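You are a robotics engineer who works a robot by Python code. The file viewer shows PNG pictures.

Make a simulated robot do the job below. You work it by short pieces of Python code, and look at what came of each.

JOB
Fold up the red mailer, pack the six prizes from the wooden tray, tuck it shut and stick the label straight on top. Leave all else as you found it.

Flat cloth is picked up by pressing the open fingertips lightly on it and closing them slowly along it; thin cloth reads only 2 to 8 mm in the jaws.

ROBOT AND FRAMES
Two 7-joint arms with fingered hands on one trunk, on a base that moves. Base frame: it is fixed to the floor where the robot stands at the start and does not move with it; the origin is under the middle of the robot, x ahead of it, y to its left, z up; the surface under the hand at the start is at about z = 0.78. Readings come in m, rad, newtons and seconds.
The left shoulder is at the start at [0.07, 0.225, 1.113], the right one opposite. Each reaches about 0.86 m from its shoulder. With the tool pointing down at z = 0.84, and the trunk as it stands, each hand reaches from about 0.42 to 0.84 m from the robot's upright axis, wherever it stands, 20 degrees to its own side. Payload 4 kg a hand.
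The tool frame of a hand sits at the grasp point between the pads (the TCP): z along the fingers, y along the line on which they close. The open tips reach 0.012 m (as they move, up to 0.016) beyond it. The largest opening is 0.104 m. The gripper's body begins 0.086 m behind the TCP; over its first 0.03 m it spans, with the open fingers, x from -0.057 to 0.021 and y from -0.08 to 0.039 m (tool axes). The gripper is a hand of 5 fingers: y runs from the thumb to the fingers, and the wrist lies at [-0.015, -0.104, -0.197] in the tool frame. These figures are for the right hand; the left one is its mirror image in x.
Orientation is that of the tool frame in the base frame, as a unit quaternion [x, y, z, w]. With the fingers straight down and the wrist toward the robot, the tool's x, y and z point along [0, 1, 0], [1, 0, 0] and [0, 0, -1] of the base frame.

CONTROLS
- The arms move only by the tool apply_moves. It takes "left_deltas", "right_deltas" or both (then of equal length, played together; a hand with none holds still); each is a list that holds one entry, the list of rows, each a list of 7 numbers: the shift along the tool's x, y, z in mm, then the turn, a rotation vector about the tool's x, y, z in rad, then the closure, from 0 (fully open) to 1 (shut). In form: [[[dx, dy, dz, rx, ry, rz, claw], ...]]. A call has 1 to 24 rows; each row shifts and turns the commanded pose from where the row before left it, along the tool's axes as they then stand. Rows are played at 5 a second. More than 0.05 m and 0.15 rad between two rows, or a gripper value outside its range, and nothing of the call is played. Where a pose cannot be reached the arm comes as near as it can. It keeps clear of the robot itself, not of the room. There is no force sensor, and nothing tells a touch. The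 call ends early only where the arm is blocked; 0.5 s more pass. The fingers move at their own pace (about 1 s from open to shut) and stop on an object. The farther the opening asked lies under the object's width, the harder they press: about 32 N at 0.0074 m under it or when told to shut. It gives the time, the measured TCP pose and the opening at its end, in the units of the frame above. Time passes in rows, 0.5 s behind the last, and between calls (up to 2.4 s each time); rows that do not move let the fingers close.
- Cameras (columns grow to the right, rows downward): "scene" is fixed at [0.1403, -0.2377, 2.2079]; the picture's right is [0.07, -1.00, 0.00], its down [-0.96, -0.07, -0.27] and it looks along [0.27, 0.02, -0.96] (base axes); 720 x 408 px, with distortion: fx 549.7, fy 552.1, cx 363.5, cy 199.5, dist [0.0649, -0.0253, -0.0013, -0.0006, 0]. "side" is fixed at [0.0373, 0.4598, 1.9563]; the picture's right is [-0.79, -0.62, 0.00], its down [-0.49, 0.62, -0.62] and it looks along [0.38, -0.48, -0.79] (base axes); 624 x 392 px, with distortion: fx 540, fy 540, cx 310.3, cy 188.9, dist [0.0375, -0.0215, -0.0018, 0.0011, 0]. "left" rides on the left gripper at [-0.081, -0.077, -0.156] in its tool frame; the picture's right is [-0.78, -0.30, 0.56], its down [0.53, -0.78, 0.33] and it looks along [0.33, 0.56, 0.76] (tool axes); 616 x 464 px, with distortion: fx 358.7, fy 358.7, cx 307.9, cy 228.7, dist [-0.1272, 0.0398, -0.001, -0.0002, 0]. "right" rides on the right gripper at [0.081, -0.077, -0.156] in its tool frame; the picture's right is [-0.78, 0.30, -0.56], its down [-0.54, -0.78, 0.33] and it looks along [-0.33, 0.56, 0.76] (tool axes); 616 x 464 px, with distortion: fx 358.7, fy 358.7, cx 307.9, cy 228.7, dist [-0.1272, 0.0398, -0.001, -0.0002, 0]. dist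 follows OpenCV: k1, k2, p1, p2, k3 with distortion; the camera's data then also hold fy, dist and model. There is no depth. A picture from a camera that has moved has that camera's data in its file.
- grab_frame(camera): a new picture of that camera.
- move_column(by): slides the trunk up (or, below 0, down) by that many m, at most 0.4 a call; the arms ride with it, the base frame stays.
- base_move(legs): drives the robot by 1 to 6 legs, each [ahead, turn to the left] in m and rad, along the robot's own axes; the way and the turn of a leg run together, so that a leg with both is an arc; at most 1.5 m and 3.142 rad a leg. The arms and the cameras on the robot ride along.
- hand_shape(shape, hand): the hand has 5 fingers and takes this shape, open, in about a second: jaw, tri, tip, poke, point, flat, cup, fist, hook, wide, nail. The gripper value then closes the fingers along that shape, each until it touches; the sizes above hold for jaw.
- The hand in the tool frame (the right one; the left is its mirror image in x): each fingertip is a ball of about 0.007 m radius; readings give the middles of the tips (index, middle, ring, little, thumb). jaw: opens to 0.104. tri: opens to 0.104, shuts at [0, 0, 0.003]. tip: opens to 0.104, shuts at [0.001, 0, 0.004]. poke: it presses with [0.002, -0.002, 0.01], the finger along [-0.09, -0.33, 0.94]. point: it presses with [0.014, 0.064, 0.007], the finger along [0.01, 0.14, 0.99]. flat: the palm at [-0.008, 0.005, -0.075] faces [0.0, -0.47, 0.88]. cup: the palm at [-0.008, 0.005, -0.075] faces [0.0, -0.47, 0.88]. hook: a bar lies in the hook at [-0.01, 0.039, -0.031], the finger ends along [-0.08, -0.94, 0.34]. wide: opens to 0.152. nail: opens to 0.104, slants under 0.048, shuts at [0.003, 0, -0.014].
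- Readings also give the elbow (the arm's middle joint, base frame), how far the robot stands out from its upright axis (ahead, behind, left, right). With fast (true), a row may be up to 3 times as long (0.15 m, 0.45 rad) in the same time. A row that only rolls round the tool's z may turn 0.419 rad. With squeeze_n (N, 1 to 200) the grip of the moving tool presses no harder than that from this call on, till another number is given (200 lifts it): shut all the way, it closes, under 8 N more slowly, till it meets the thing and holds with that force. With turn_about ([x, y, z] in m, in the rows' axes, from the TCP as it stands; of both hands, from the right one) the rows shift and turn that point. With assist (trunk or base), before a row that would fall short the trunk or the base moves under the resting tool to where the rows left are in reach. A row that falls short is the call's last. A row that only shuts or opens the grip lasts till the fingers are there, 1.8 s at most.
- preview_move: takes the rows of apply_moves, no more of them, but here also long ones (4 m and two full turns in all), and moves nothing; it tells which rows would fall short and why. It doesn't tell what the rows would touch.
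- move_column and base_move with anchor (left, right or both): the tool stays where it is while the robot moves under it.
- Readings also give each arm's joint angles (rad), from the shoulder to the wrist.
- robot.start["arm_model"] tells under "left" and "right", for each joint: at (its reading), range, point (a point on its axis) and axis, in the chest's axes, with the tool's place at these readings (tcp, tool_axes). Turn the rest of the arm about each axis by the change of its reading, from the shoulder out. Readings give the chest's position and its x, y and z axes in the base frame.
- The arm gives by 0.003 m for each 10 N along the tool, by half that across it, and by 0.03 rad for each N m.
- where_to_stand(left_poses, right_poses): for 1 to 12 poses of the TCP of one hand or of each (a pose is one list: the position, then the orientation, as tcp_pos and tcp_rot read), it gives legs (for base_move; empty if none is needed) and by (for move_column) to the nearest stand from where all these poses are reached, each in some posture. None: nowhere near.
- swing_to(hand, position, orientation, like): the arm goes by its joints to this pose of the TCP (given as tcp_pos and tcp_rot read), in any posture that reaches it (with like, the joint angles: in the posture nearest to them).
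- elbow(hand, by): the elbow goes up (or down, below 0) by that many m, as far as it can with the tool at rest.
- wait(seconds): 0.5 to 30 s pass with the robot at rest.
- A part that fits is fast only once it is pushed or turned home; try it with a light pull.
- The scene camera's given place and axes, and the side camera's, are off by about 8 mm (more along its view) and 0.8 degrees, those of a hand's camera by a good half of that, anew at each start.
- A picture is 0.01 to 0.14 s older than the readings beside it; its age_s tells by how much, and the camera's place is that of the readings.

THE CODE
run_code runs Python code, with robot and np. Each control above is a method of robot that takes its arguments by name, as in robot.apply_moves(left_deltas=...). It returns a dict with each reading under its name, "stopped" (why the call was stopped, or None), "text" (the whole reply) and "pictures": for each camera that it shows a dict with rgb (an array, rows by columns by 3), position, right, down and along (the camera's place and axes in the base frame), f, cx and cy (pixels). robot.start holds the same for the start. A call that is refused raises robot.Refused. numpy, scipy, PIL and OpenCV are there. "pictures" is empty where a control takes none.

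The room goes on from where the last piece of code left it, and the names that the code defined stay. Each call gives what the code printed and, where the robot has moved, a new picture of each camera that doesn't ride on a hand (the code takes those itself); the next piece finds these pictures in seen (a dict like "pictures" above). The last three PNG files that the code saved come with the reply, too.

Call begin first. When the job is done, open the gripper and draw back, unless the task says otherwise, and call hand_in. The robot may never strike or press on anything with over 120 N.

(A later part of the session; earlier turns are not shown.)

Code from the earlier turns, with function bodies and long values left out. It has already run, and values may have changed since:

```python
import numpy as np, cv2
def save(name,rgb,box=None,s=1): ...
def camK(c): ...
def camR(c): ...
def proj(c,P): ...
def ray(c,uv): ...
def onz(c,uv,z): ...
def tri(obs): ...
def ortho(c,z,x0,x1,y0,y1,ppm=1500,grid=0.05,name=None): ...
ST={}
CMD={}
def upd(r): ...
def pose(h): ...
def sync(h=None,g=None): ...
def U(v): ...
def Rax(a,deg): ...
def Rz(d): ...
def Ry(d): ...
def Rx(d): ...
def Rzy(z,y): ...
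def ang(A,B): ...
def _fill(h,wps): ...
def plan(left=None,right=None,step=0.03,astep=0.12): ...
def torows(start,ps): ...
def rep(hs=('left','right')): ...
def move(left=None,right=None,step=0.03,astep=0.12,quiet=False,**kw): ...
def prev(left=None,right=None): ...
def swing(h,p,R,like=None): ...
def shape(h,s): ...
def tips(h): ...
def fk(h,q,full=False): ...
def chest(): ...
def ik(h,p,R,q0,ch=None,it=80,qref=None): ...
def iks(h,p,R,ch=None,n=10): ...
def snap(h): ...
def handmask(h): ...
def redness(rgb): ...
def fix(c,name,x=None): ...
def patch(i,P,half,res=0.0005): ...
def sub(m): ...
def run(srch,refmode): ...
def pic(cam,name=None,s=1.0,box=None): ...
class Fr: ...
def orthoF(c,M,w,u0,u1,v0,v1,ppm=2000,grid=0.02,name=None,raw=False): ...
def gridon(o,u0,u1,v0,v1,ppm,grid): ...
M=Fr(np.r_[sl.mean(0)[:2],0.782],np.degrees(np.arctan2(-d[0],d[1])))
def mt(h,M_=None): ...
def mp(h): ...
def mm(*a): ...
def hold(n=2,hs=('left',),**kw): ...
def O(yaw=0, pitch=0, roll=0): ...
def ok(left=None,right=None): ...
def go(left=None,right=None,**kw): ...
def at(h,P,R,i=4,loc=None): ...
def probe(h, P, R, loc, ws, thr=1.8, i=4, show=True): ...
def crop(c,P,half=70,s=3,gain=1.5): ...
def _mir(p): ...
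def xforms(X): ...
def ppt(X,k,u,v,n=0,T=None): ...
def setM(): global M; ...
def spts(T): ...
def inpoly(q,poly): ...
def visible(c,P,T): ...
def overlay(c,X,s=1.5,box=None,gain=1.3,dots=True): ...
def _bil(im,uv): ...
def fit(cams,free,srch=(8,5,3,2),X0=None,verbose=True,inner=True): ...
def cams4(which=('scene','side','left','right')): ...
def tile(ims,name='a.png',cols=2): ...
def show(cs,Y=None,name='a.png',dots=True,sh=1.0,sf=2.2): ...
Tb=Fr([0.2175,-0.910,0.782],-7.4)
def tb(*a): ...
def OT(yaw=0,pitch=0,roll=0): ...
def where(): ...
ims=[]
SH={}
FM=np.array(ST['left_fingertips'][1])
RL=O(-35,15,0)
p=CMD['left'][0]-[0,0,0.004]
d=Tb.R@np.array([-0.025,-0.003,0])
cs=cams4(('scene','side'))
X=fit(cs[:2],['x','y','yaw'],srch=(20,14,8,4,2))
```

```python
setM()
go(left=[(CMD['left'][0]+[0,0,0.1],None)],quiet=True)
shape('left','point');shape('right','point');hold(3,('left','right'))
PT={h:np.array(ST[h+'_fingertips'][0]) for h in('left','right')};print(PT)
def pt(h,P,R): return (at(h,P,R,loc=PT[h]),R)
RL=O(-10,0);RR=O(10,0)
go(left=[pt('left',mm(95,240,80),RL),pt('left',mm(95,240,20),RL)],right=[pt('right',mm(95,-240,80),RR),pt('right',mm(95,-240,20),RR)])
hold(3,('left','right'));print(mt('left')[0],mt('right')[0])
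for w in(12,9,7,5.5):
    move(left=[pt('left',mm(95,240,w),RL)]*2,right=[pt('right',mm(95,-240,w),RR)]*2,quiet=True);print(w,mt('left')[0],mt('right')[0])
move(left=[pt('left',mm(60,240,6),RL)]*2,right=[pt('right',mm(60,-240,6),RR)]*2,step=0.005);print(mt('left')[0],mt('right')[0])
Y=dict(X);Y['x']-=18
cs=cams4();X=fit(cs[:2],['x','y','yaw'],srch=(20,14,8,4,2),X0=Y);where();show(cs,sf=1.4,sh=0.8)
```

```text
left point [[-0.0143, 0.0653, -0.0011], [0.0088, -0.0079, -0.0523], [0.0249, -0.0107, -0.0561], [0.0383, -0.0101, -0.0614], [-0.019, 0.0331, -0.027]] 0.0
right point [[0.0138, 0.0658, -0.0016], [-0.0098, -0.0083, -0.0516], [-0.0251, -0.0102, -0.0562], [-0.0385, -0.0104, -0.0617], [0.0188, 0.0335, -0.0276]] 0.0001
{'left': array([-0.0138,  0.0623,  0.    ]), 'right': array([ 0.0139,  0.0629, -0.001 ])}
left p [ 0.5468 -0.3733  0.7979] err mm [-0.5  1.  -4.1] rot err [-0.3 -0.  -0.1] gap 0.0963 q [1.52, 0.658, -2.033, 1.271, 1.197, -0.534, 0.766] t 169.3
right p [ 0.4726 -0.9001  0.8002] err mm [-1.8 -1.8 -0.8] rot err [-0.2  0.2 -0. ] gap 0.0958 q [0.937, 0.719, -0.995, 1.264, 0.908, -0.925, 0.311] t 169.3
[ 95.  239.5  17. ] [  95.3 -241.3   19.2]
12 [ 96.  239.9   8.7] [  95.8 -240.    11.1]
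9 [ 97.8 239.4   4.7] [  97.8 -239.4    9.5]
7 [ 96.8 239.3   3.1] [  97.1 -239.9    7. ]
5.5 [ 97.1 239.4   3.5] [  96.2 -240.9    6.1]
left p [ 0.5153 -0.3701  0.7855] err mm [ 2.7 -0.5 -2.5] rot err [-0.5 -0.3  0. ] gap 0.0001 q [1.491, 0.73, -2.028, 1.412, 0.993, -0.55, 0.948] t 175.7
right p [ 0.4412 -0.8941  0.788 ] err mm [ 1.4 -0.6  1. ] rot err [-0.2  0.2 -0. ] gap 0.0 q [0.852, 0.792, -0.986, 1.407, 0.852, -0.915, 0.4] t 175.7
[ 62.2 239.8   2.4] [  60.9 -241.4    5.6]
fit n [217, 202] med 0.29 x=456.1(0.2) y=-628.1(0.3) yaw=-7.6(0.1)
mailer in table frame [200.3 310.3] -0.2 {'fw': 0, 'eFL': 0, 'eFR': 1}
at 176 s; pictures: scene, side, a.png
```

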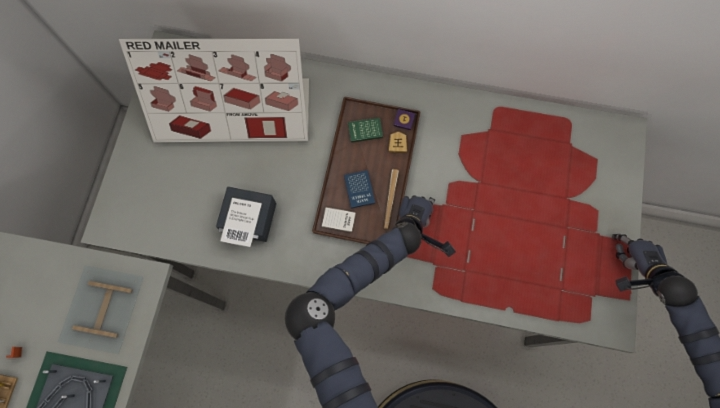

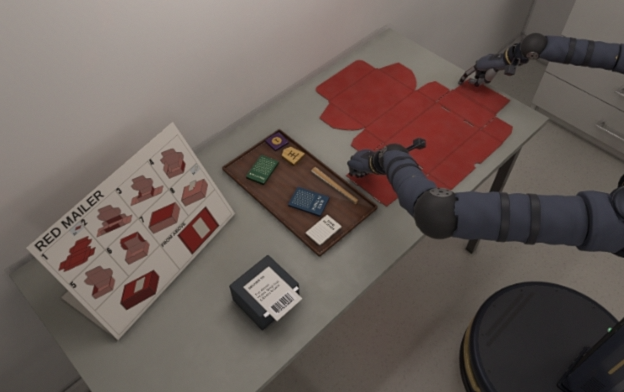

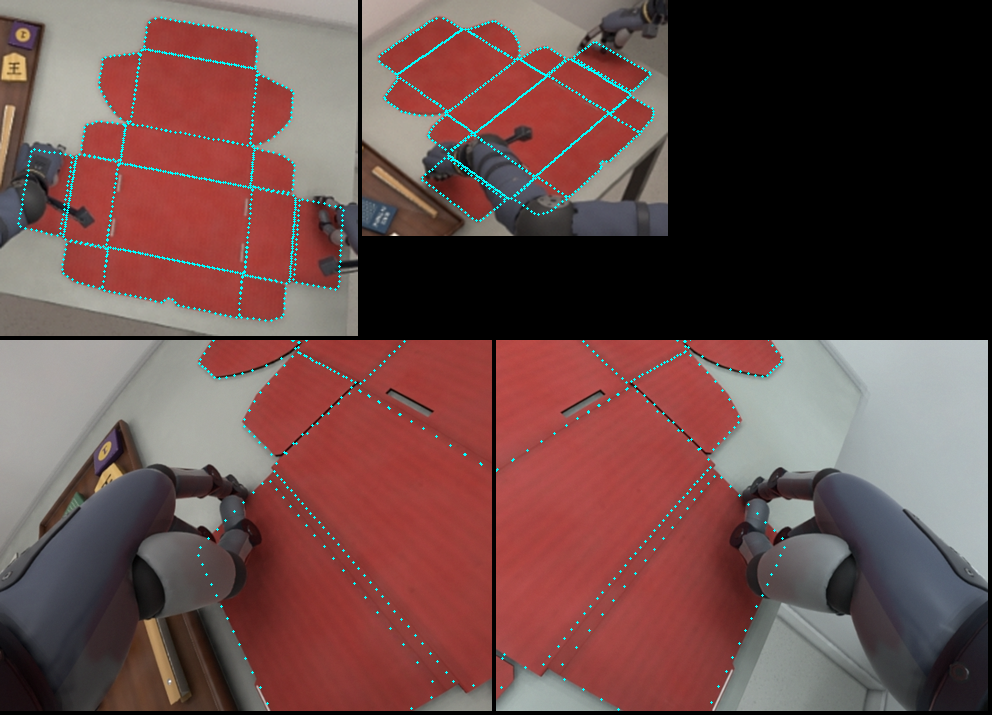

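```python
def fkerr(h):
    p,R=fk(h,ST[h+'_joint angles']);cp,cR=chest();return np.round((cR@p+cp-pose(h)[0])*1000,1)
print(fkerr('left'),fkerr('right'),ST['chest position'],ST['chest axes'])
move(left=[pt('left',mm(-32,240,6.5),RL)]*2,right=[pt('right',mm(-32,-240,6),RR)]*2,step=0.006);print(mt('left')[0],mt('right')[0])
print(fkerr('left'),fkerr('right'),ST['chest position'],ST['chest axes'])
Y=dict(X);Y['x']-=91;Y['y']+=12
cs=cams4();X=fit(cs[:2],['x','y','yaw'],srch=(20,14,8,4,2),X0=Y);where()
for c in cs[2:]: fit([c],['x','y','z','yaw'])
move(left=[pt('left',mm(-27,240,10),RL),pt('left',mm(-27,240,90),RL)],right=[pt('right',mm(-27,-240,10),RR),pt('right',mm(-27,-240,90),RR)]);setM()
print(fkerr('left'),fkerr('right'),ST['chest position'],ST['chest axes'])
```

```text
[-1.5  1.   1.8] [-1.9 -0.5  2.4] [-0.1607, -0.5238, 1.1646] [[0.9915, -0.1299, 0.0003], [0.1299, 0.9915, 0.0], [-0.0003, 0.0001, 1.0]]
left p [ 0.422  -0.357   0.7855] err mm [ 0.5 -0.  -3. ] rot err [-0.3 -0.2  0. ] gap 0.0959 q [1.47, 0.951, -1.998, 1.82, 0.686, -0.707, 1.194] t 179.6
right p [ 0.348  -0.8815  0.7886] err mm [-0.6 -0.5  1.6] rot err [-0.2 -0.1 -0. ] gap 0.0961 q [0.674, 1.016, -0.948, 1.81, 0.745, -0.946, 0.632] t 179.6
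[-31.1 239.4   4.1] [ -33.5 -240.1    7. ]
[-0.4 -0.   0.5] [0.4 0.2 0.6] [-0.16, -0.5237, 1.1566] [[0.9915, -0.1301, 0.0003], [0.1301, 0.9915, 0.0], [-0.0003, 0.0, 1.0]]
fit n [211, 201] med 0.27 x=376.2(0.2) y=-622.3(0.3) yaw=-4.3(0.1)
mailer in table frame [120.3 305.7] 3.1 {'fw': 0, 'eFL': 0, 'eFR': 1}
fit n [63] med 0.17 x=375.8(0.5) y=-623.4(0.4) z=-0.1(0.3) yaw=-4.3(0.1)
fit n [72] med 0.19 x=375.5(0.4) y=-623.1(0.2) z=0.6(0.3) yaw=-4.2(0.1)
left p [ 0.4283 -0.3559  0.8706] err mm [ 1.8  1.8 -1.4] rot err [-0.2 -0.1  0. ] gap 0.0 q [1.628, 1.009, -1.955, 1.902, 0.913, -0.813, 1.031] t 180.9
right p [ 0.3548 -0.8797  0.8703] err mm [ 1.2  2.  -0.7] rot err [-0.2  0.2 -0. ] gap 0.0003 q [0.794, 1.044, -0.89, 1.885, 0.871, -1.112, 0.597] t 180.9
[-0.7  0.8  0.1] [ 1.  -1.1  1.5] [-0.1584, -0.5234, 1.1654] [[0.9915, -0.13, 0.0], [0.13, 0.9915, -0.0001], [0.0, 0.0001, 1.0]]
at 181 s; pictures: scene, side
```

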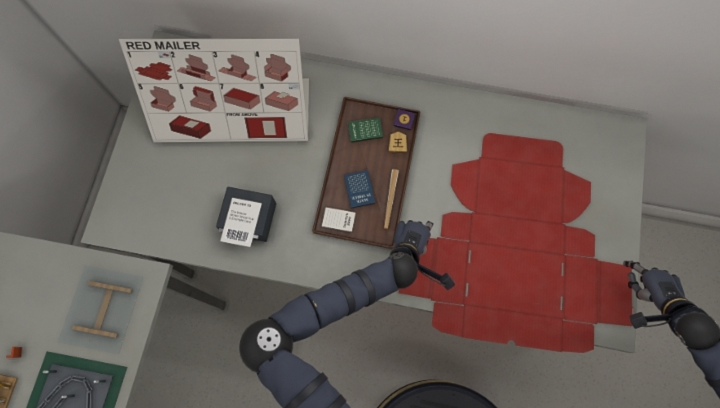

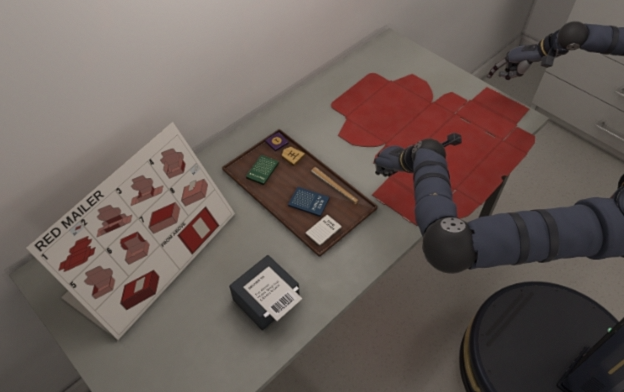

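```python
src=r'''
def XX(**k): Y=dict(X);Y.update(k);return Y
def settle(h,n=2,zonly=False):
    # take out the arm's steady error in free air; returns the offset that was added
    hold(3,(h,));e=pose(h)[0]-CMD[h][0];return e
def press(h,P,R,depth=3.5,wc=12.8,g=None):
    # jaw-like press at mailer point P (mm); wc = tool height at contact
    if not go(**{h:[(mm(P[0],P[1],wc+45),R,g),(mm(P[0],P[1],wc+7),R,g)]},quiet=True): return False
    e=settle(h)
    move(**{h:[(mm(P[0],P[1],wc-depth)-e,R,g)]*3},step=0.004,quiet=True);print('press',h,np.round(e*1000,1),mp(h),mt(h)[:,2]);return True
'''
open('lib8.py','w').write(src);exec(src)
shape('left','jaw');shape('right','nail')
go(right=[(mm(-150,-200,110),O(10,25),0.42)],quiet=True)
press('left',(20,55),O(-75,0),depth=5,g=0.3)
hold(3,('right',));TH=np.array(ST['right_fingertips'][4]);print(TH)
def th(P,R): return (at('right',P,R,loc=TH),R)
R0=O(15,35)
go(right=[th(mm(-195,-70,40),R0),th(mm(-185,-70,-13),R0),th(mm(-151,-70,-13),R0)],step=0.015)
print(mt('right'));cs=cams4(('left','right'));show(cs)
```

```text
left jaw [[-0.0067, 0.0582, 0.0036], [0.0109, 0.0502, 0.0047], [0.0281, 0.054, 0.0015], [0.0437, 0.0457, -0.0137], [-0.0009, -0.0556, 0.0026]] 0.096
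right nail [[-0.0006, 0.0579, 0.0021], [-0.0085, -0.0054, -0.0473], [-0.0248, -0.0086, -0.0573], [-0.0363, -0.0091, -0.0629], [0.0015, -0.0563, 0.0018]] 0.0924
right hand would fall short: row 1 (row 1: joint 4 at its end (1 is at the shoulder); short by 0.014 m and 0.035 rad; the last pose is in reach with the trunk moved by 0.05 m; with assist the robot looks for a place from which the rows are in reach)
right fingertips at the last pose, as now bent (base frame): [[0.266, -0.805, 0.915], [0.191, -0.821, 0.934], [0.186, -0.838, 0.941], [0.182, -0.85, 0.946], [0.161, -0.815, 0.866]]
press left [ 0.8  0.5 -4.3] [21.8 53.1 11.9] [ 8.8  8.7 12.5 24.3  8.7]
[-0.0004 -0.0591  0.002 ]
right p [ 0.2666 -0.6708  0.804 ] err mm [-0.1  0.8 -0.5] rot err [-0.2  0.5  0.1] gap 0.0969 q [0.169, 0.777, -1.025, 2.229, -0.593, -0.89, 1.25] t 194.9
[[ -58.4  -42.9   52.9]
 [-132.7  -72.7   58.1]
 [-135.5  -90.    63.6]
 [-136.1 -103.2   68. ]
 [-155.9  -71.4  -14.9]]
at 195 s; pictures: scene, side, a.png
```

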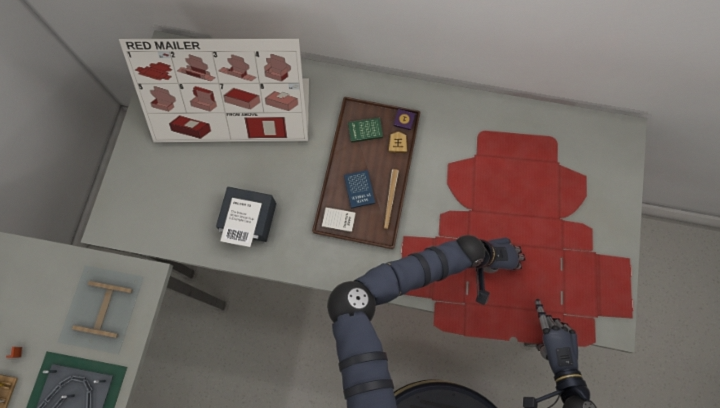

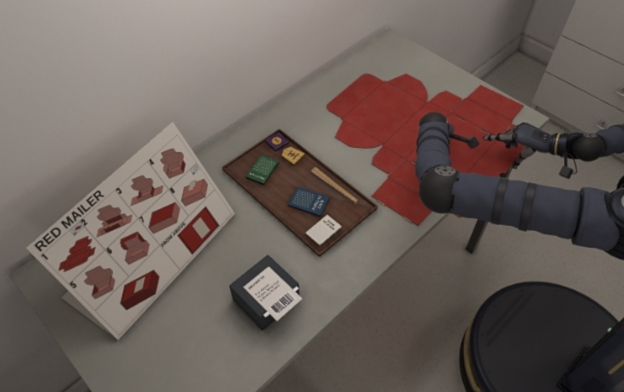

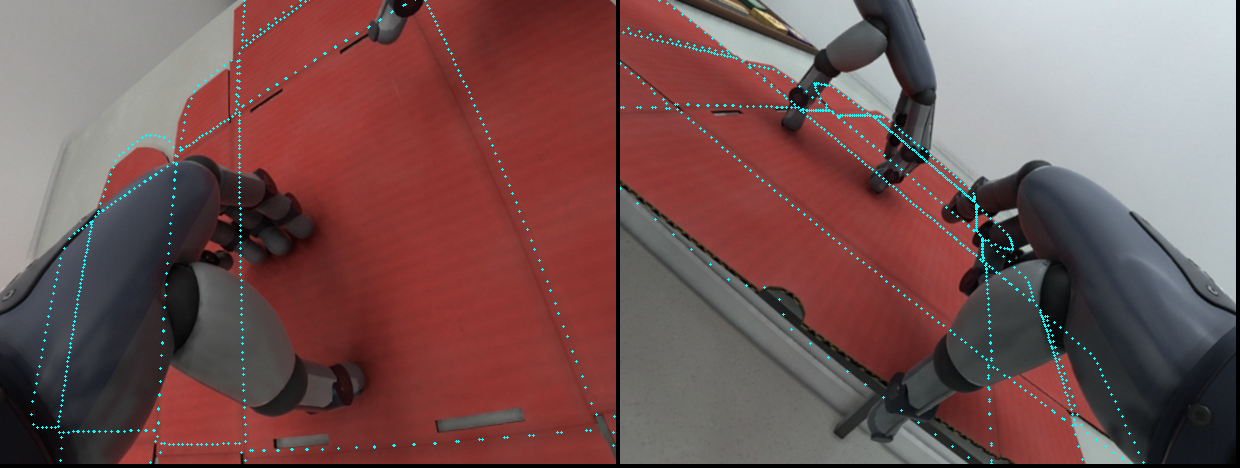

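```python
src=r'''
class Halt(Exception): pass
def go(left=None,right=None,**kw):
    if not ok(left,right): raise Halt('preview')
    if not move(left,right,**kw): raise Halt('move')
    return True
'''
open('lib9.py','w').write(src);exec(src)
go(right=[th(mm(-185,-70,-13),R0)],step=0.01,quiet=True)
go(right=[(CMD['right'][0]+M.R@[-0.012,0,0.0],None,0.0),(None,None,0.42),(None,None,0.42),(None,None,0.42),(None,None,0.42)],quiet=True)
cs=cams4();X=fit(cs,['x','y','yaw'],srch=(20,14,8,4,2));X=fit(cs,['x','y','yaw','fw']);setM();where()
TH=np.array(ST['right_fingertips'][4]);print(TH,mt('right')[[0,4]],mt('left')[[0,4]]);show(cs[2:])
```

```text
fit n [239, 221, 90, 213] med 0.46 x=390.4(0.2) y=-619.8(0.2) yaw=-1.4(0.0)
fit n [245, 222, 92, 210] med 0.44 x=390.5(0.2) y=-619.9(0.2) yaw=-1.4(0.0) fw=-1.0(0.3)
mailer in table frame [134.2 310. ] 6.0 {'fw': -1, 'eFL': 0, 'eFR': 1}
[-0.0005 -0.0386 -0.005 ] [[-141.1  -48.6   48.2]
 [-201.4  -61.3    5.3]] [[14.3  5.5  9.4]
 [ 3.2 87.6  9.4]]
at 201 s; pictures: scene, side, a.png
```

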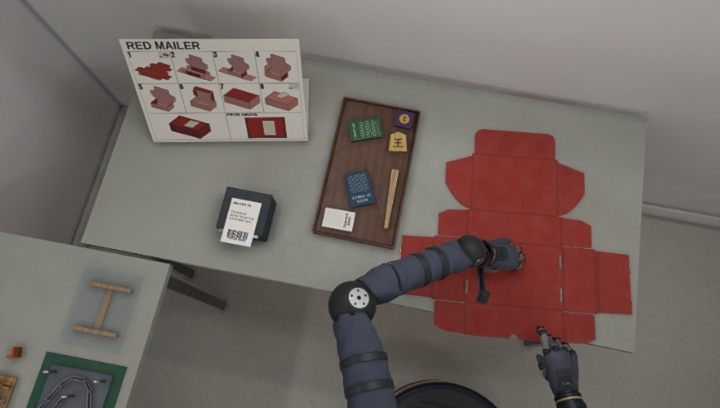

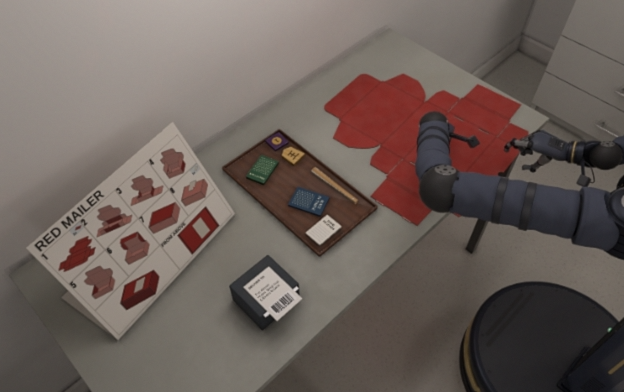

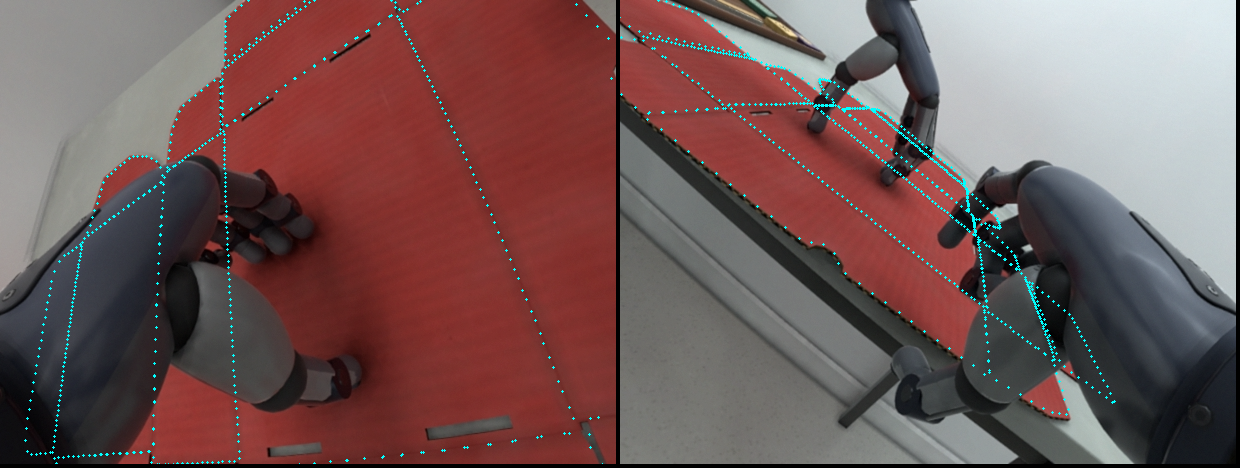

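```python
move(left=[(CMD['left'][0]-[0,0,0.002],None)]*2,quiet=True)
R0=O(12,35)
def fwp(a,r=72,v=-38,off=9): return ppt(XX(fw=a),'fw',-81.5-r,v,-off)
go(right=[th(mm(-190,-38,-12),R0),th(mm(-154,-38,-12),R0)],step=0.008);print(mt('right')[4])
c0=pic('right')
go(right=[th(fwp(a,r),O(12,35-a*0.2)) for a,r in((0,72),(5,72),(10,71),(15,69),(22,67),(30,66),(38,66),(45,66))],step=0.008)
print(mt('right')[4])
cs=cams4();X=fit(cs,['x','y','yaw','fw','eFL','eFR'],X0=XX(fw=45));where();tile([c0['rgb'],overlay(cs[3],X,1),overlay(cs[0],X,1.6,'auto'),overlay(cs[1],X,1.6,'auto')])
```

```text
right p [ 0.2712 -0.6488  0.7905] err mm [ 1.7 -1.6  2.5] rot err [-0.1  0.2  0.1] gap 0.0604 q [0.173, 0.695, -1.058, 2.169, -0.642, -0.902, 1.244] t 203.1
[-152.1  -39.1   -8.7]
right p [ 0.2923 -0.6478  0.8354] err mm [ 1.  -0.5 -0.8] rot err [-0.  -0.   0.1] gap 0.0604 q [0.398, 0.677, -1.045, 2.262, -0.201, -1.127, 1.025] t 205.6
[-133.8  -38.5   42. ]
fit n [251, 231, 91, 216] med 0.49 x=394.0(0.2) y=-620.0(0.2) yaw=-0.6(0.0) fw=43.5(0.2) eFL=-4.4(1.5) eFR=-1.2(1.0)
mailer in table frame [137.7 310.3] 6.8 {'fw': 44, 'eFL': -4, 'eFR': -1}
at 206 s; pictures: scene, side, a.png
```

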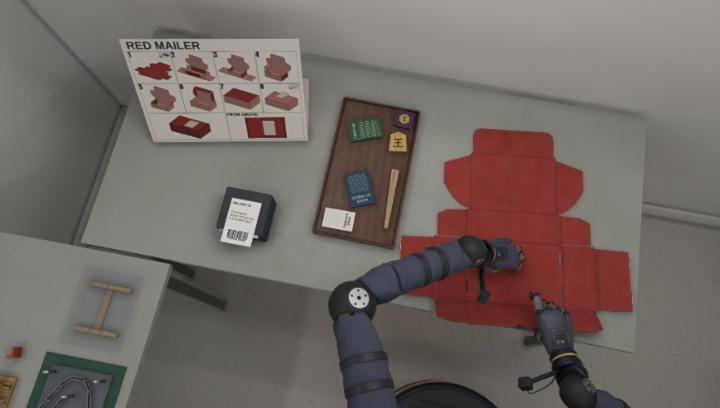

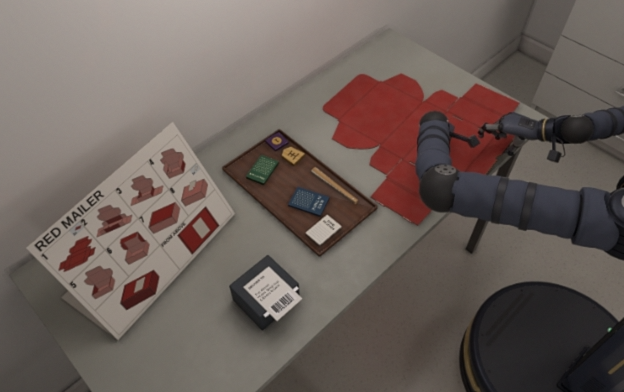

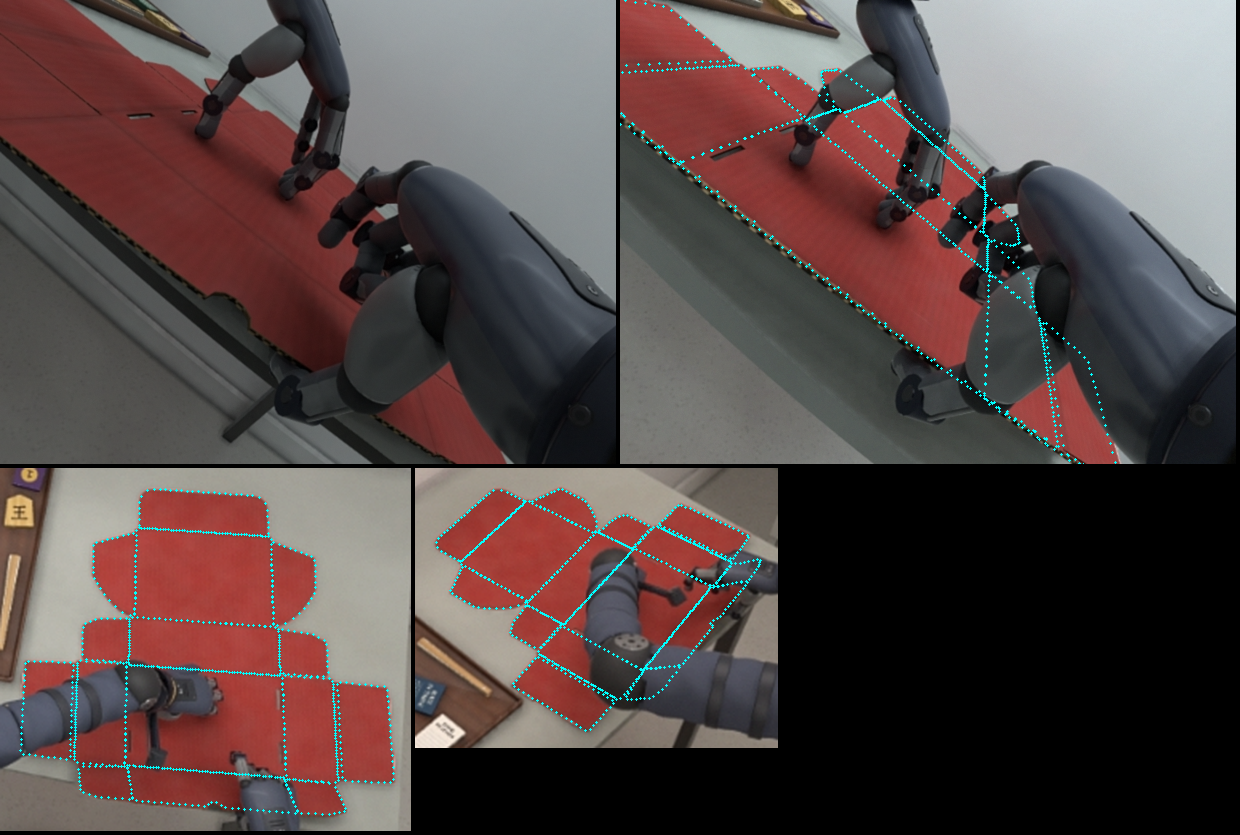

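```python
setM()
go(right=[th(fwp(a,r),O(12,35-a*0.2)) for a,r in((38,67),(30,68),(20,70),(12,72))],step=0.008);print(mt('right')[4])
cs=cams4()
for f0 in(15,30): Y=fit(cs,['x','y','yaw','fw'],X0=XX(fw=f0,eFL=0,eFR=0),srch=(14,8,4,2))
X=Y;where();tile([overlay(cs[3],X,1),overlay(cs[0],X,1.6,'auto')])
```

```text
right p [ 0.2767 -0.649   0.807 ] err mm [ 2.4 -0.1  0.7] rot err [-0.2  0.1 -0.2] gap 0.0604 q [0.234, 0.703, -1.051, 2.218, -0.496, -0.955, 1.154] t 207.5
[-150.4  -37.1    8.1]
fit n [238, 231, 106, 121] med 0.32 x=393.4(0.2) y=-619.2(0.2) yaw=-0.7(0.0) fw=16.8(0.4)
fit n [239, 230, 105, 121] med 0.33 x=393.4(0.2) y=-619.1(0.2) yaw=-0.7(0.0) fw=16.8(0.4)
mailer in table frame [137.  311.1] 6.7 {'fw': 17, 'eFL': 0, 'eFR': 0}
at 207 s; pictures: scene, side, a.png
```

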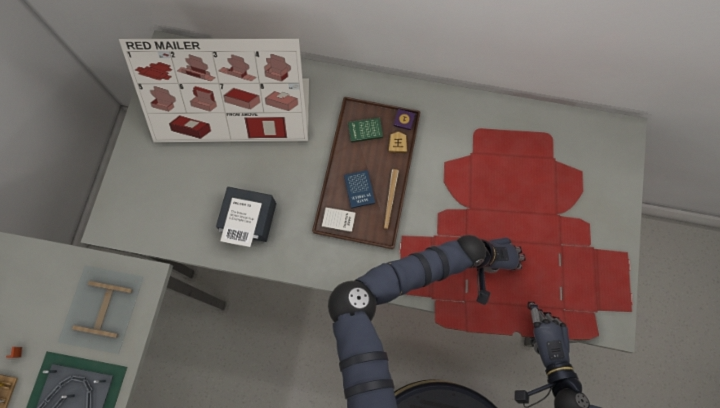

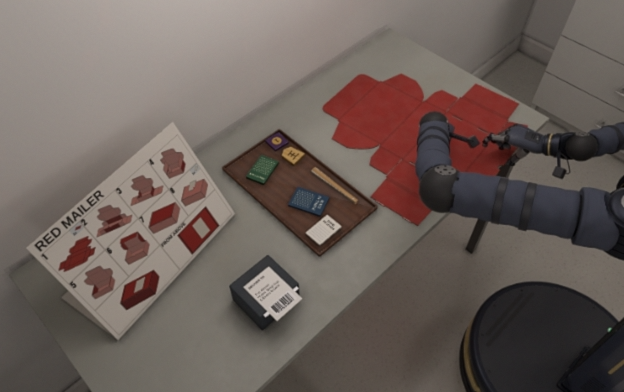

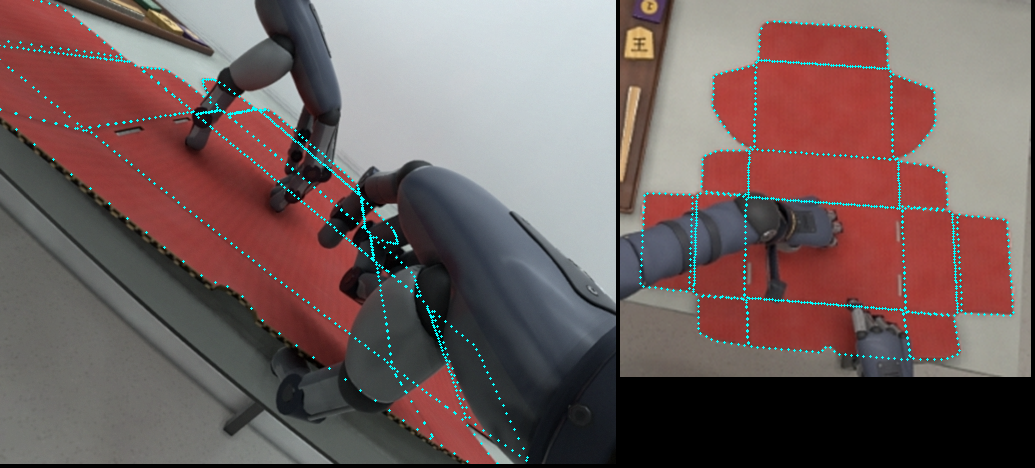

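```python
setM()
go(left=[(CMD['left'][0]+[0,0,0.03],None)],quiet=True)
press('left',(38,55),O(-80,0),depth=6,g=0.3)
go(right=[th(fwp(10,72,-70),O(10,33))],step=0.01,quiet=True)
arc=lambda L_:[th(fwp(a,r,-70),O(10,35-a*0.2)) for a,r in L_]
go(right=arc(((15,69),(22,67),(30,66),(40,66),(50,66),(60,66),(70,66),(80,66),(90,66),(90,66))),step=0.008)
cs=cams4();X=fit(cs,['x','y','yaw','fw'],X0=XX(fw=90));where();a=overlay(cs[3],X,1)
go(right=arc(((80,66),(70,66),(60,66),(50,66),(40,66),(35,66))),step=0.008)
cs=cams4()
for f0 in(45,60): Y=fit(cs,['x','y','yaw','fw'],X0=XX(fw=f0),srch=(14,8,4,2))
X=Y;tile([a,overlay(cs[3],X,1)])
```

```text
press left [ 2.2  0.9 -1.9] [36.9 53.8 11.5] [ 8.3  9.1 12.3 25.4  8.5]
right p [ 0.3406 -0.6796  0.8574] err mm [0.7 1.8 1.4] rot err [-0.3 -0.1  0.1] gap 0.0602 q [0.627, 0.682, -0.986, 2.15, 0.202, -1.213, 0.904] t 216.7
fit n [209, 238, 92, 199] med 0.29 x=406.4(0.1) y=-625.1(0.2) yaw=4.9(0.0) fw=76.3(0.2)
mailer in table frame [150.7 306.9] 12.3 {'fw': 76, 'eFL': 0, 'eFR': 0}
right p [ 0.3084 -0.6979  0.8287] err mm [0.4 2.5 1. ] rot err [-0.3  0.4 -0. ] gap 0.0602 q [0.347, 0.801, -0.951, 2.22, -0.182, -0.967, 1.063] t 219.6
fit n [208, 217, 79, 228] med 0.37 x=416.0(0.2) y=-629.2(0.2) yaw=9.0(0.0) fw=44.0(0.2)
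fit n [207, 222, 79, 225] med 0.37 x=415.9(0.2) y=-629.2(0.2) yaw=9.0(0.0) fw=46.2(0.2)
at 220 s; pictures: scene, side, a.png
```

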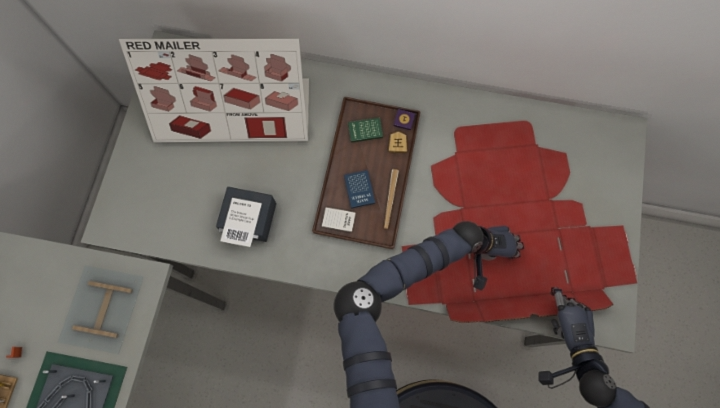

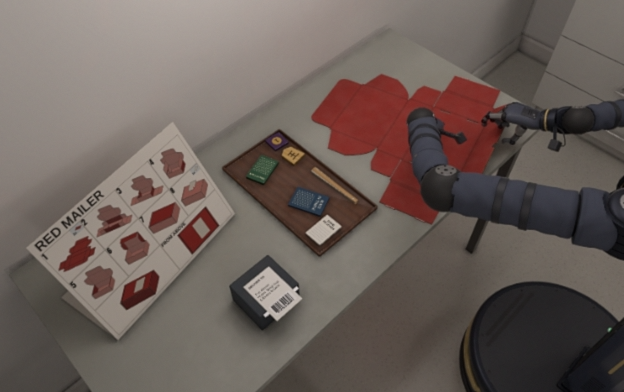

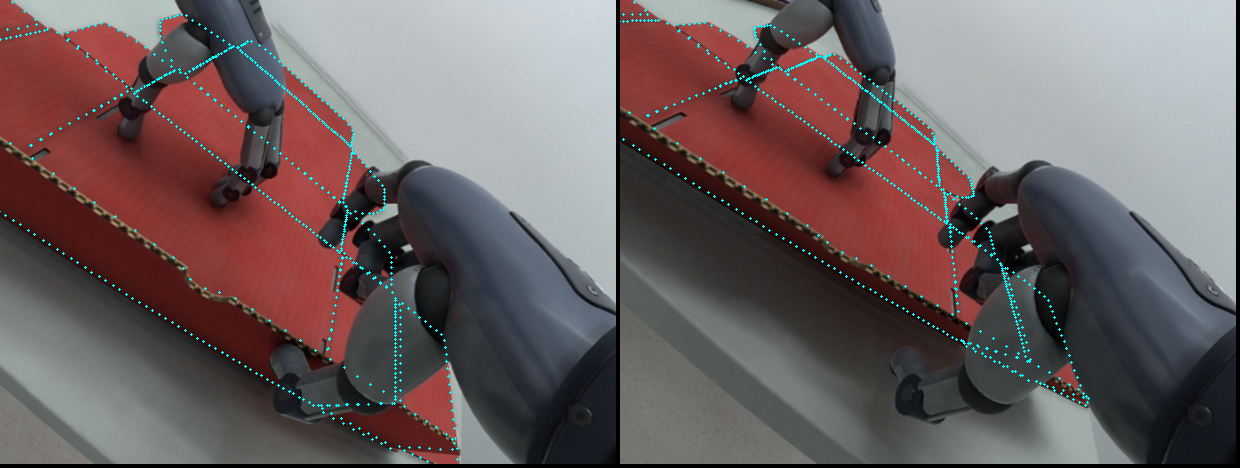

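```python
setM()
go(left=[(CMD['left'][0]+[0,0,0.03],None),(mm(-60,230,170),O(-50,10))],right=[(CMD['right'][0]+M.R@[-0.04,0,0.0],None),(mm(-210,-50,120),O(0,35))],quiet=True)
shape('right','jaw')
cs=cams4();X=fit(cs,['x','y','yaw','fw']);setM();where()
def wallR(a,yaw=0): return O(yaw,90-a)
a=X['fw'];Rg=wallR(a)
go(right=[(ppt(X,'fw',-81.5-115,-35),Rg,0.55)]*3+[(ppt(X,'fw',-81.5-52,-35),Rg,0.55)],step=0.012)
print(mt('right'))
go(right=[(None,None,1.0)],squeeze_n=20);hold(2,('right',));print(ST['right_finger_gap'],mt('right'))
cs=cams4();X=fit(cs,['x','y','yaw','fw']);setM();where();show(cs[2:])
```

```text
right hand would fall short: row 2 (row 2: joint 4 at its end (1 is at the shoulder); short by 0.03 m and 0.035 rad; the last pose is in reach with the trunk moved by 0.05 m; with assist the robot looks for a place from which the rows are in reach)
left fingertips at the last pose, as now bent (base frame): [[0.35, -0.444, 0.952], [0.362, -0.432, 0.952], [0.372, -0.419, 0.956], [0.381, -0.406, 0.969], [0.288, -0.382, 0.938]]
right fingertips at the last pose, as now bent (base frame): [[0.245, -0.706, 0.929], [0.19, -0.724, 0.94], [0.185, -0.741, 0.945], [0.182, -0.752, 0.95], [0.184, -0.716, 0.887]]
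Traceback (most recent call last):
  File "code41", line 3, in <module>
    go(left=[(CMD['left'][0]+[0,0,0.03],None),(mm(-60,230,170),O(-50,10))],right=[(CMD['right'][0]+M.R@[-0.04,0,0.0],None),(mm(-210,-50,120),O(0,35))],quiet=True)
    ~~^^^^^^^^^^^^^^^^^^^^^^^^^^^^^^^^^^^^^^^^^^^^^^^^^^^^^^^^^^^^^^^^^^^^^^^^^^^^^^^^^^^^^^^^^^^^^^^^^^^^^^^^^^^^^^^^^^^^^^^^^^^^^^^^^^^^^^^^^^^^^^^^^^^^^^^^^^^^
Halt: preview
at 220 s; pictures: scene, side
```

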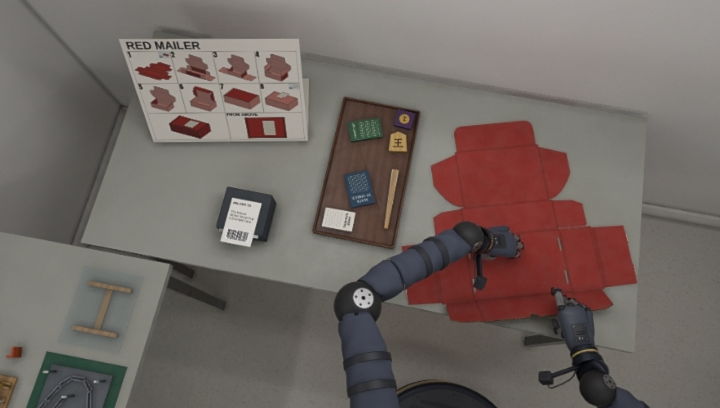

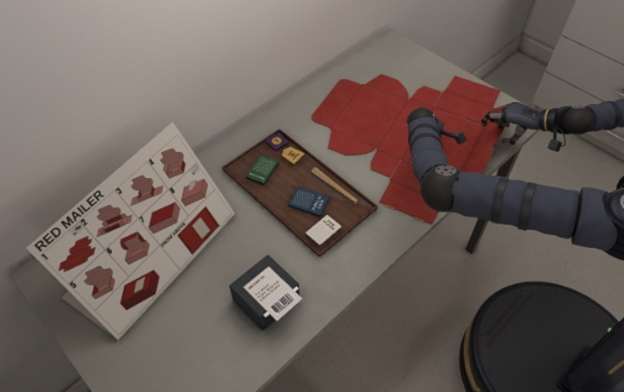

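```python
src=r'''
def drive(legs,anchor=None):
    kw={'anchor':anchor} if anchor else {}
    r=upd(robot.base_move(legs=[[float(a),float(b)] for a,b in legs],**kw));sync()
    print('base',r['stopped'],ST['robot x, y, heading'],np.round(Tb.inv(ST['chest position'])*1000),round(np.degrees(ST['robot x, y, heading'][2])-Tb.yaw,1))
    if r['stopped']: raise Halt('base')
def column(by,anchor=None):
    kw={'anchor':anchor} if anchor else {}
    r=upd(robot.move_column(by=float(by),**kw));sync();print('column',r['stopped'],ST['chest position'])
'''
open('lib10.py','w').write(src);exec(src)
go(left=[(CMD['left'][0]+[0,0,0.03],None),(mm(-30,230,170),O(-50,10))],right=[(CMD['right'][0]+M.R@[-0.02,0,0.0],None)],quiet=True)
drive([[-0.07,0]]);column(0.04,'both')
go(right=[(mm(-215,-50,120),O(0,35))],quiet=True)
shape('right','jaw')
cs=cams4();X=fit(cs,['x','y','yaw','fw']);setM();where()
def wallR(a,yaw=0): return O(yaw,90-a)
a=X['fw'];Rg=wallR(a)
go(right=[(ppt(X,'fw',-81.5-115,-35),Rg,0.55)]*3+[(ppt(X,'fw',-81.5-52,-35),Rg,0.55)],step=0.012)
print(mt('right'))
go(right=[(None,None,1.0)],squeeze_n=20);hold(2,('right',));print(ST['right_finger_gap'],mt('right'))
cs=cams4();X=fit(cs,['x','y','yaw','fw']);setM();where();show(cs[2:])
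```

```text
Traceback (most recent call last):
  File "code42", line 13, in <module>
    go(left=[(CMD['left'][0]+[0,0,0.03],None),(mm(-30,230,170),O(-50,10))],right=[(CMD['right'][0]+M.R@[-0.02,0,0.0],None)],quiet=True)
    ~~^^^^^^^^^^^^^^^^^^^^^^^^^^^^^^^^^^^^^^^^^^^^^^^^^^^^^^^^^^^^^^^^^^^^^^^^^^^^^^^^^^^^^^^^^^^^^^^^^^^^^^^^^^^^^^^^^^^^^^^^^^^^^^^^^
Refused: give rows for one hand, or as many for the one as for the other
at 220 s; pictures: none, as the robot has not moved
```

```python
src=r'''
def prev(left=None,right=None):
    W={h:_fill(h,w) for h,w in(('left',left),('right',right)) if w}
    n=max(len(w) for w in W.values())
    for h in W: W[h]+=[W[h][-1]]*(n-len(W[h]))
    idx=list(range(n)) if n<=24 else sorted(set(np.round(np.linspace(0,n-1,24)).astype(int)))
    r=robot.preview_move(**{h+'_deltas':[torows(CMD[h],[W[h][i] for i in idx])] for h in W});return r['text']
'''
open('lib11.py','w').write(src);exec(src)
go(left=[(CMD['left'][0]+[0,0,0.03],None),(mm(-30,230,170),O(-50,10))],right=[(CMD['right'][0]+M.R@[-0.02,0,0.0],None)],quiet=True)
drive([[-0.07,0]]);column(0.04,'both')
go(right=[(mm(-215,-50,120),O(0,35))],quiet=True)
shape('right','jaw')
cs=cams4();X=fit(cs,['x','y','yaw','fw']);setM();where()
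def wallR(a,yaw=0): return O(yaw,90-a)
a=X['fw'];Rg=wallR(a)
go(right=[(ppt(X,'fw',-81.5-115,-35),Rg,0.55)]*3+[(ppt(X,'fw',-81.5-52,-35),Rg,0.55)],step=0.012)
print(mt('right'))
go(right=[(None,None,1.0)],squeeze_n=20);hold(2,('right',));print(ST['right_finger_gap'],mt('right'))
cs=cams4();X=fit(cs,['x','y','yaw','fw']);setM();where();show(cs[2:])
```

```text
base None [-0.2298, -0.5099, -0.132] [-496.  334.  373.] -0.2
column None [-0.229, -0.5143, 1.1933]
right jaw [[0.0056, 0.056, 0.0041], [-0.0114, 0.0522, 0.0046], [-0.0292, 0.0529, 0.0008], [-0.0428, 0.046, -0.0139], [0.0018, -0.0582, 0.0022]] 0.0986
fit n [227, 226, 205, 287] med 0.33 x=416.0(0.2) y=-629.5(0.2) yaw=9.2(0.0) fw=44.8(0.3)
mailer in table frame [160.7 303.7] 16.6 {'fw': 45, 'eFL': 0, 'eFR': 0}
right p [ 0.3033 -0.6838  0.8217] err mm [-1.4 -0.9  1.5] rot err [0.1 0.  0.2] gap 0.0467 q [0.187, 0.592, -0.834, 1.84, -0.867, -0.546, 1.454] t 230.4
[[ -95.8  -29.8   58.2]
 [ -95.1  -46.5   58.8]
 [ -97.5  -63.1   61.6]
 [-105.7  -77.6   71.3]
 [-139.6  -35.3   15.6]]
right p [ 0.3033 -0.6837  0.8212] err mm [-1.4 -0.8  1. ] rot err [-0.  -0.2  0. ] gap 0.0005 q [0.188, 0.592, -0.836, 1.838, -0.867, -0.546, 1.45] t 232.9
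0.0001 [[-115.1  -24.4   38.4]
 [-116.2  -46.3   40.1]
 [-118.2  -62.9   40.8]
 [-127.7  -78.9   48.3]
 [-124.7  -32.5   30.1]]
fit n [221, 222, 197, 198] med 0.35 x=417.0(0.2) y=-631.7(0.2) yaw=7.0(0.0) fw=41.9(0.2)
mailer in table frame [162.  301.7] 14.4 {'fw': 42, 'eFL': 0, 'eFR': 0}
at 233 s; pictures: scene, side, a.png
```

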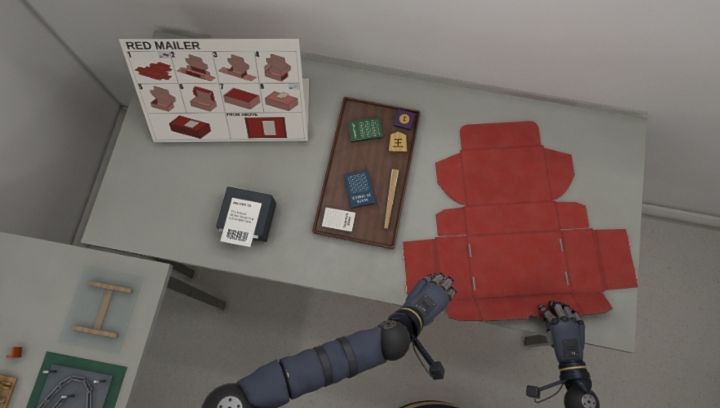

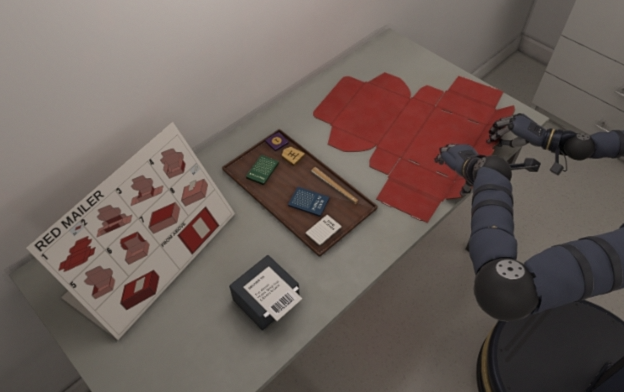

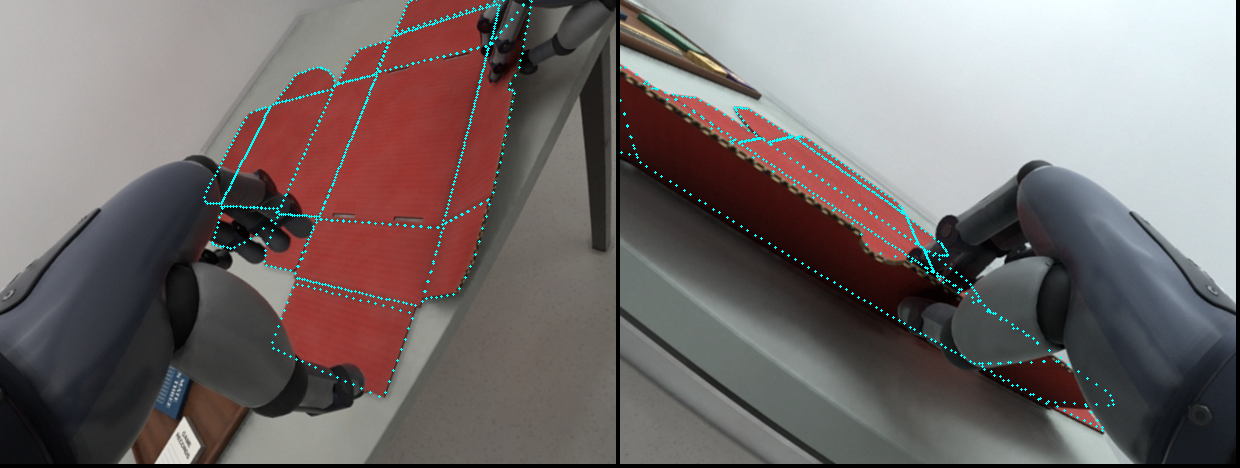

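```python
src=r'''
def Xat(u,v,yaw):
    p=tb(u,v,0);return XX(x=p[0]*1000,y=p[1]*1000,yaw=Tb.yaw+yaw)
def rigid(h,Xs,k='base',X0=None):
    A=xforms(X0 or X)[k];p,R=CMD[h][0],CMD[h][1];out=[]
    for Y in Xs:
        D=xforms(Y)[k]@np.linalg.inv(A);out.append((D[:3,:3]@p+D[:3,3],D[:3,:3]@R))
    return out
def look(free=(),which=('scene','side','left','right'),X0=None,srch=(14,8,4,2),name='a.png',showi=(0,1,2,3),dots=True,sh=0.9,sf=1.8,pose_=True):
    global X,cs
    cs=cams4(which);X=fit(cs,(['x','y','yaw'] if pose_ else [])+list(free),X0=X0,srch=srch);setM();where()
    if showi: show([cs[i] for i in showi if i<len(cs)],name=name,dots=dots,sh=sh,sf=sf)
'''
open('lib12.py','w').write(src);exec(src)
Xs=[Xat(165,280,12),Xat(170,260,5),Xat(175,250,-3),Xat(178,245,-12),Xat(180,240,-22)]
go(right=rigid('right',Xs),step=0.008,astep=0.04)
look(['fw'],X0=Xs[-1],srch=(30,20,14,8,4,2),showi=(0,2))
```

```text
right p [ 0.3045 -0.6678  0.8212] err mm [-1.7  1.9  1. ] rot err [-0.4  0.1  0.1] gap 0.0001 q [0.138, 0.115, -0.806, 1.672, -1.196, -1.183, 1.386] t 237.9
fit n [242, 212, 224, 163] med 0.39 x=429.6(0.2) y=-691.8(0.2) yaw=-27.5(0.0) fw=41.9(0.3)
mailer in table frame [182.2 243.7] -20.1 {'fw': 42, 'eFL': 0, 'eFR': 0}
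at 238 s; pictures: scene, side, a.png
```

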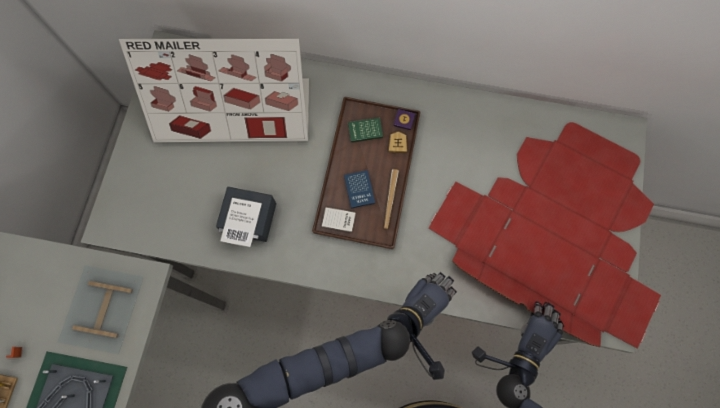

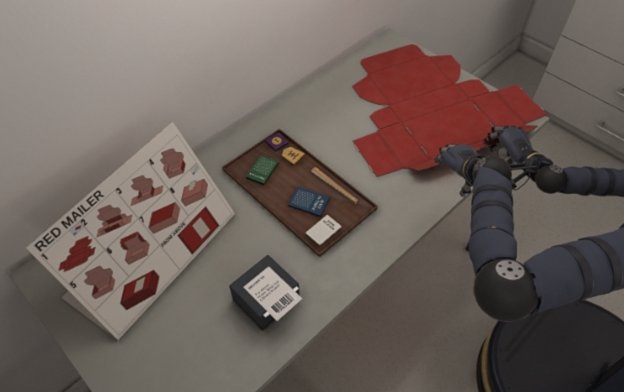

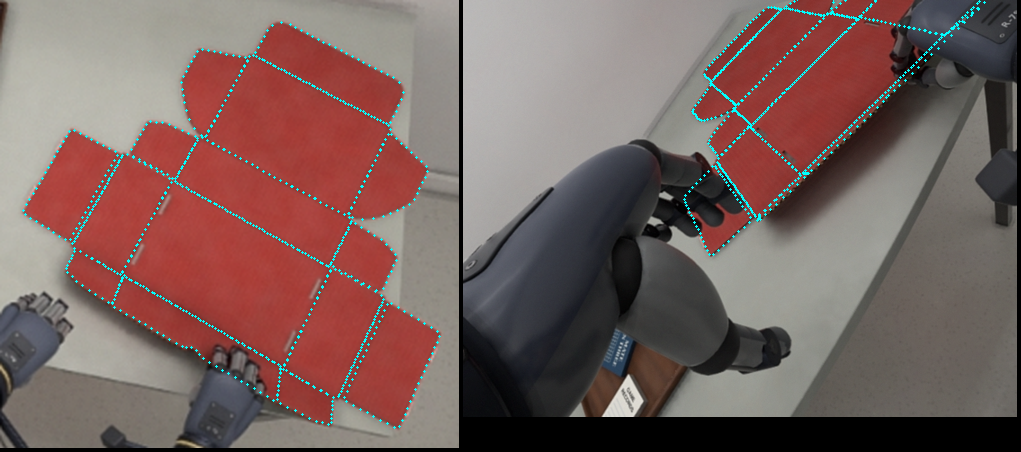

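```python
go(left=[(mm(-20,200,170),O(-45,0))],quiet=True)
drive([[0.10,-0.06]],'right');rep(['right'])
look(['fw'],showi=None)
press('left',(15,108),O(-55,0),depth=8,g=0.5)
look(['fw'],showi=None)
a0=X['fw'];p0,R0=CMD['right'][0],CMD['right'][1]
def fold_path(h,k,angs,lag=0.0,a0=None):
    a0=X.get(k,0) if a0 is None else a0
    full=rigid(h,[XX(**{k:a}) for a in angs],k,XX(**{k:a0}))
    part=rigid(h,[XX(**{k:a0+(a-a0)*(1-lag)}) for a in angs],k,XX(**{k:a0}))
    return [(f[0],q[1]) for f,q in zip(full,part)]
wp=fold_path('right','fw',list(np.arange(50,121,10)),0.2)
print(prev(right=wp))
```

```text
base None [-0.1332, -0.5335, -0.195] [-392.  331.  414.] -3.8
right p [ 0.3047 -0.6694  0.8206] err mm [0. 0. 0.] rot err [0. 0. 0.] gap 0.0001 q [-0.044, 0.161, -0.949, 1.854, -1.326, -1.276, 1.393] t 243.3
fit n [198, 204, 140, 163] med 0.32 x=428.2(0.2) y=-698.2(0.2) yaw=-29.8(0.0) fw=42.1(0.4)
mailer in table frame [181.6 237.1] -22.4 {'fw': 42, 'eFL': 0, 'eFR': 0}
press left [ 1.  -0.9  1.1] [ 15.  108.2  11.3] [ 7.5  7.2 11.5 23.2  8.1]
fit n [202, 211, 82, 168] med 0.35 x=428.1(0.2) y=-698.7(0.2) yaw=-29.8(0.0) fw=39.2(0.2)
mailer in table frame [181.7 236.7] -22.4 {'fw': 39, 'eFL': 0, 'eFR': 0}
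every row is in reach
right fingertips at the last pose, as now bent (base frame): [[0.372, -0.7, 0.824], [0.364, -0.716, 0.824], [0.356, -0.73, 0.827], [0.351, -0.745, 0.838], [0.359, -0.7, 0.83]]
at 248 s; pictures: scene, side
```

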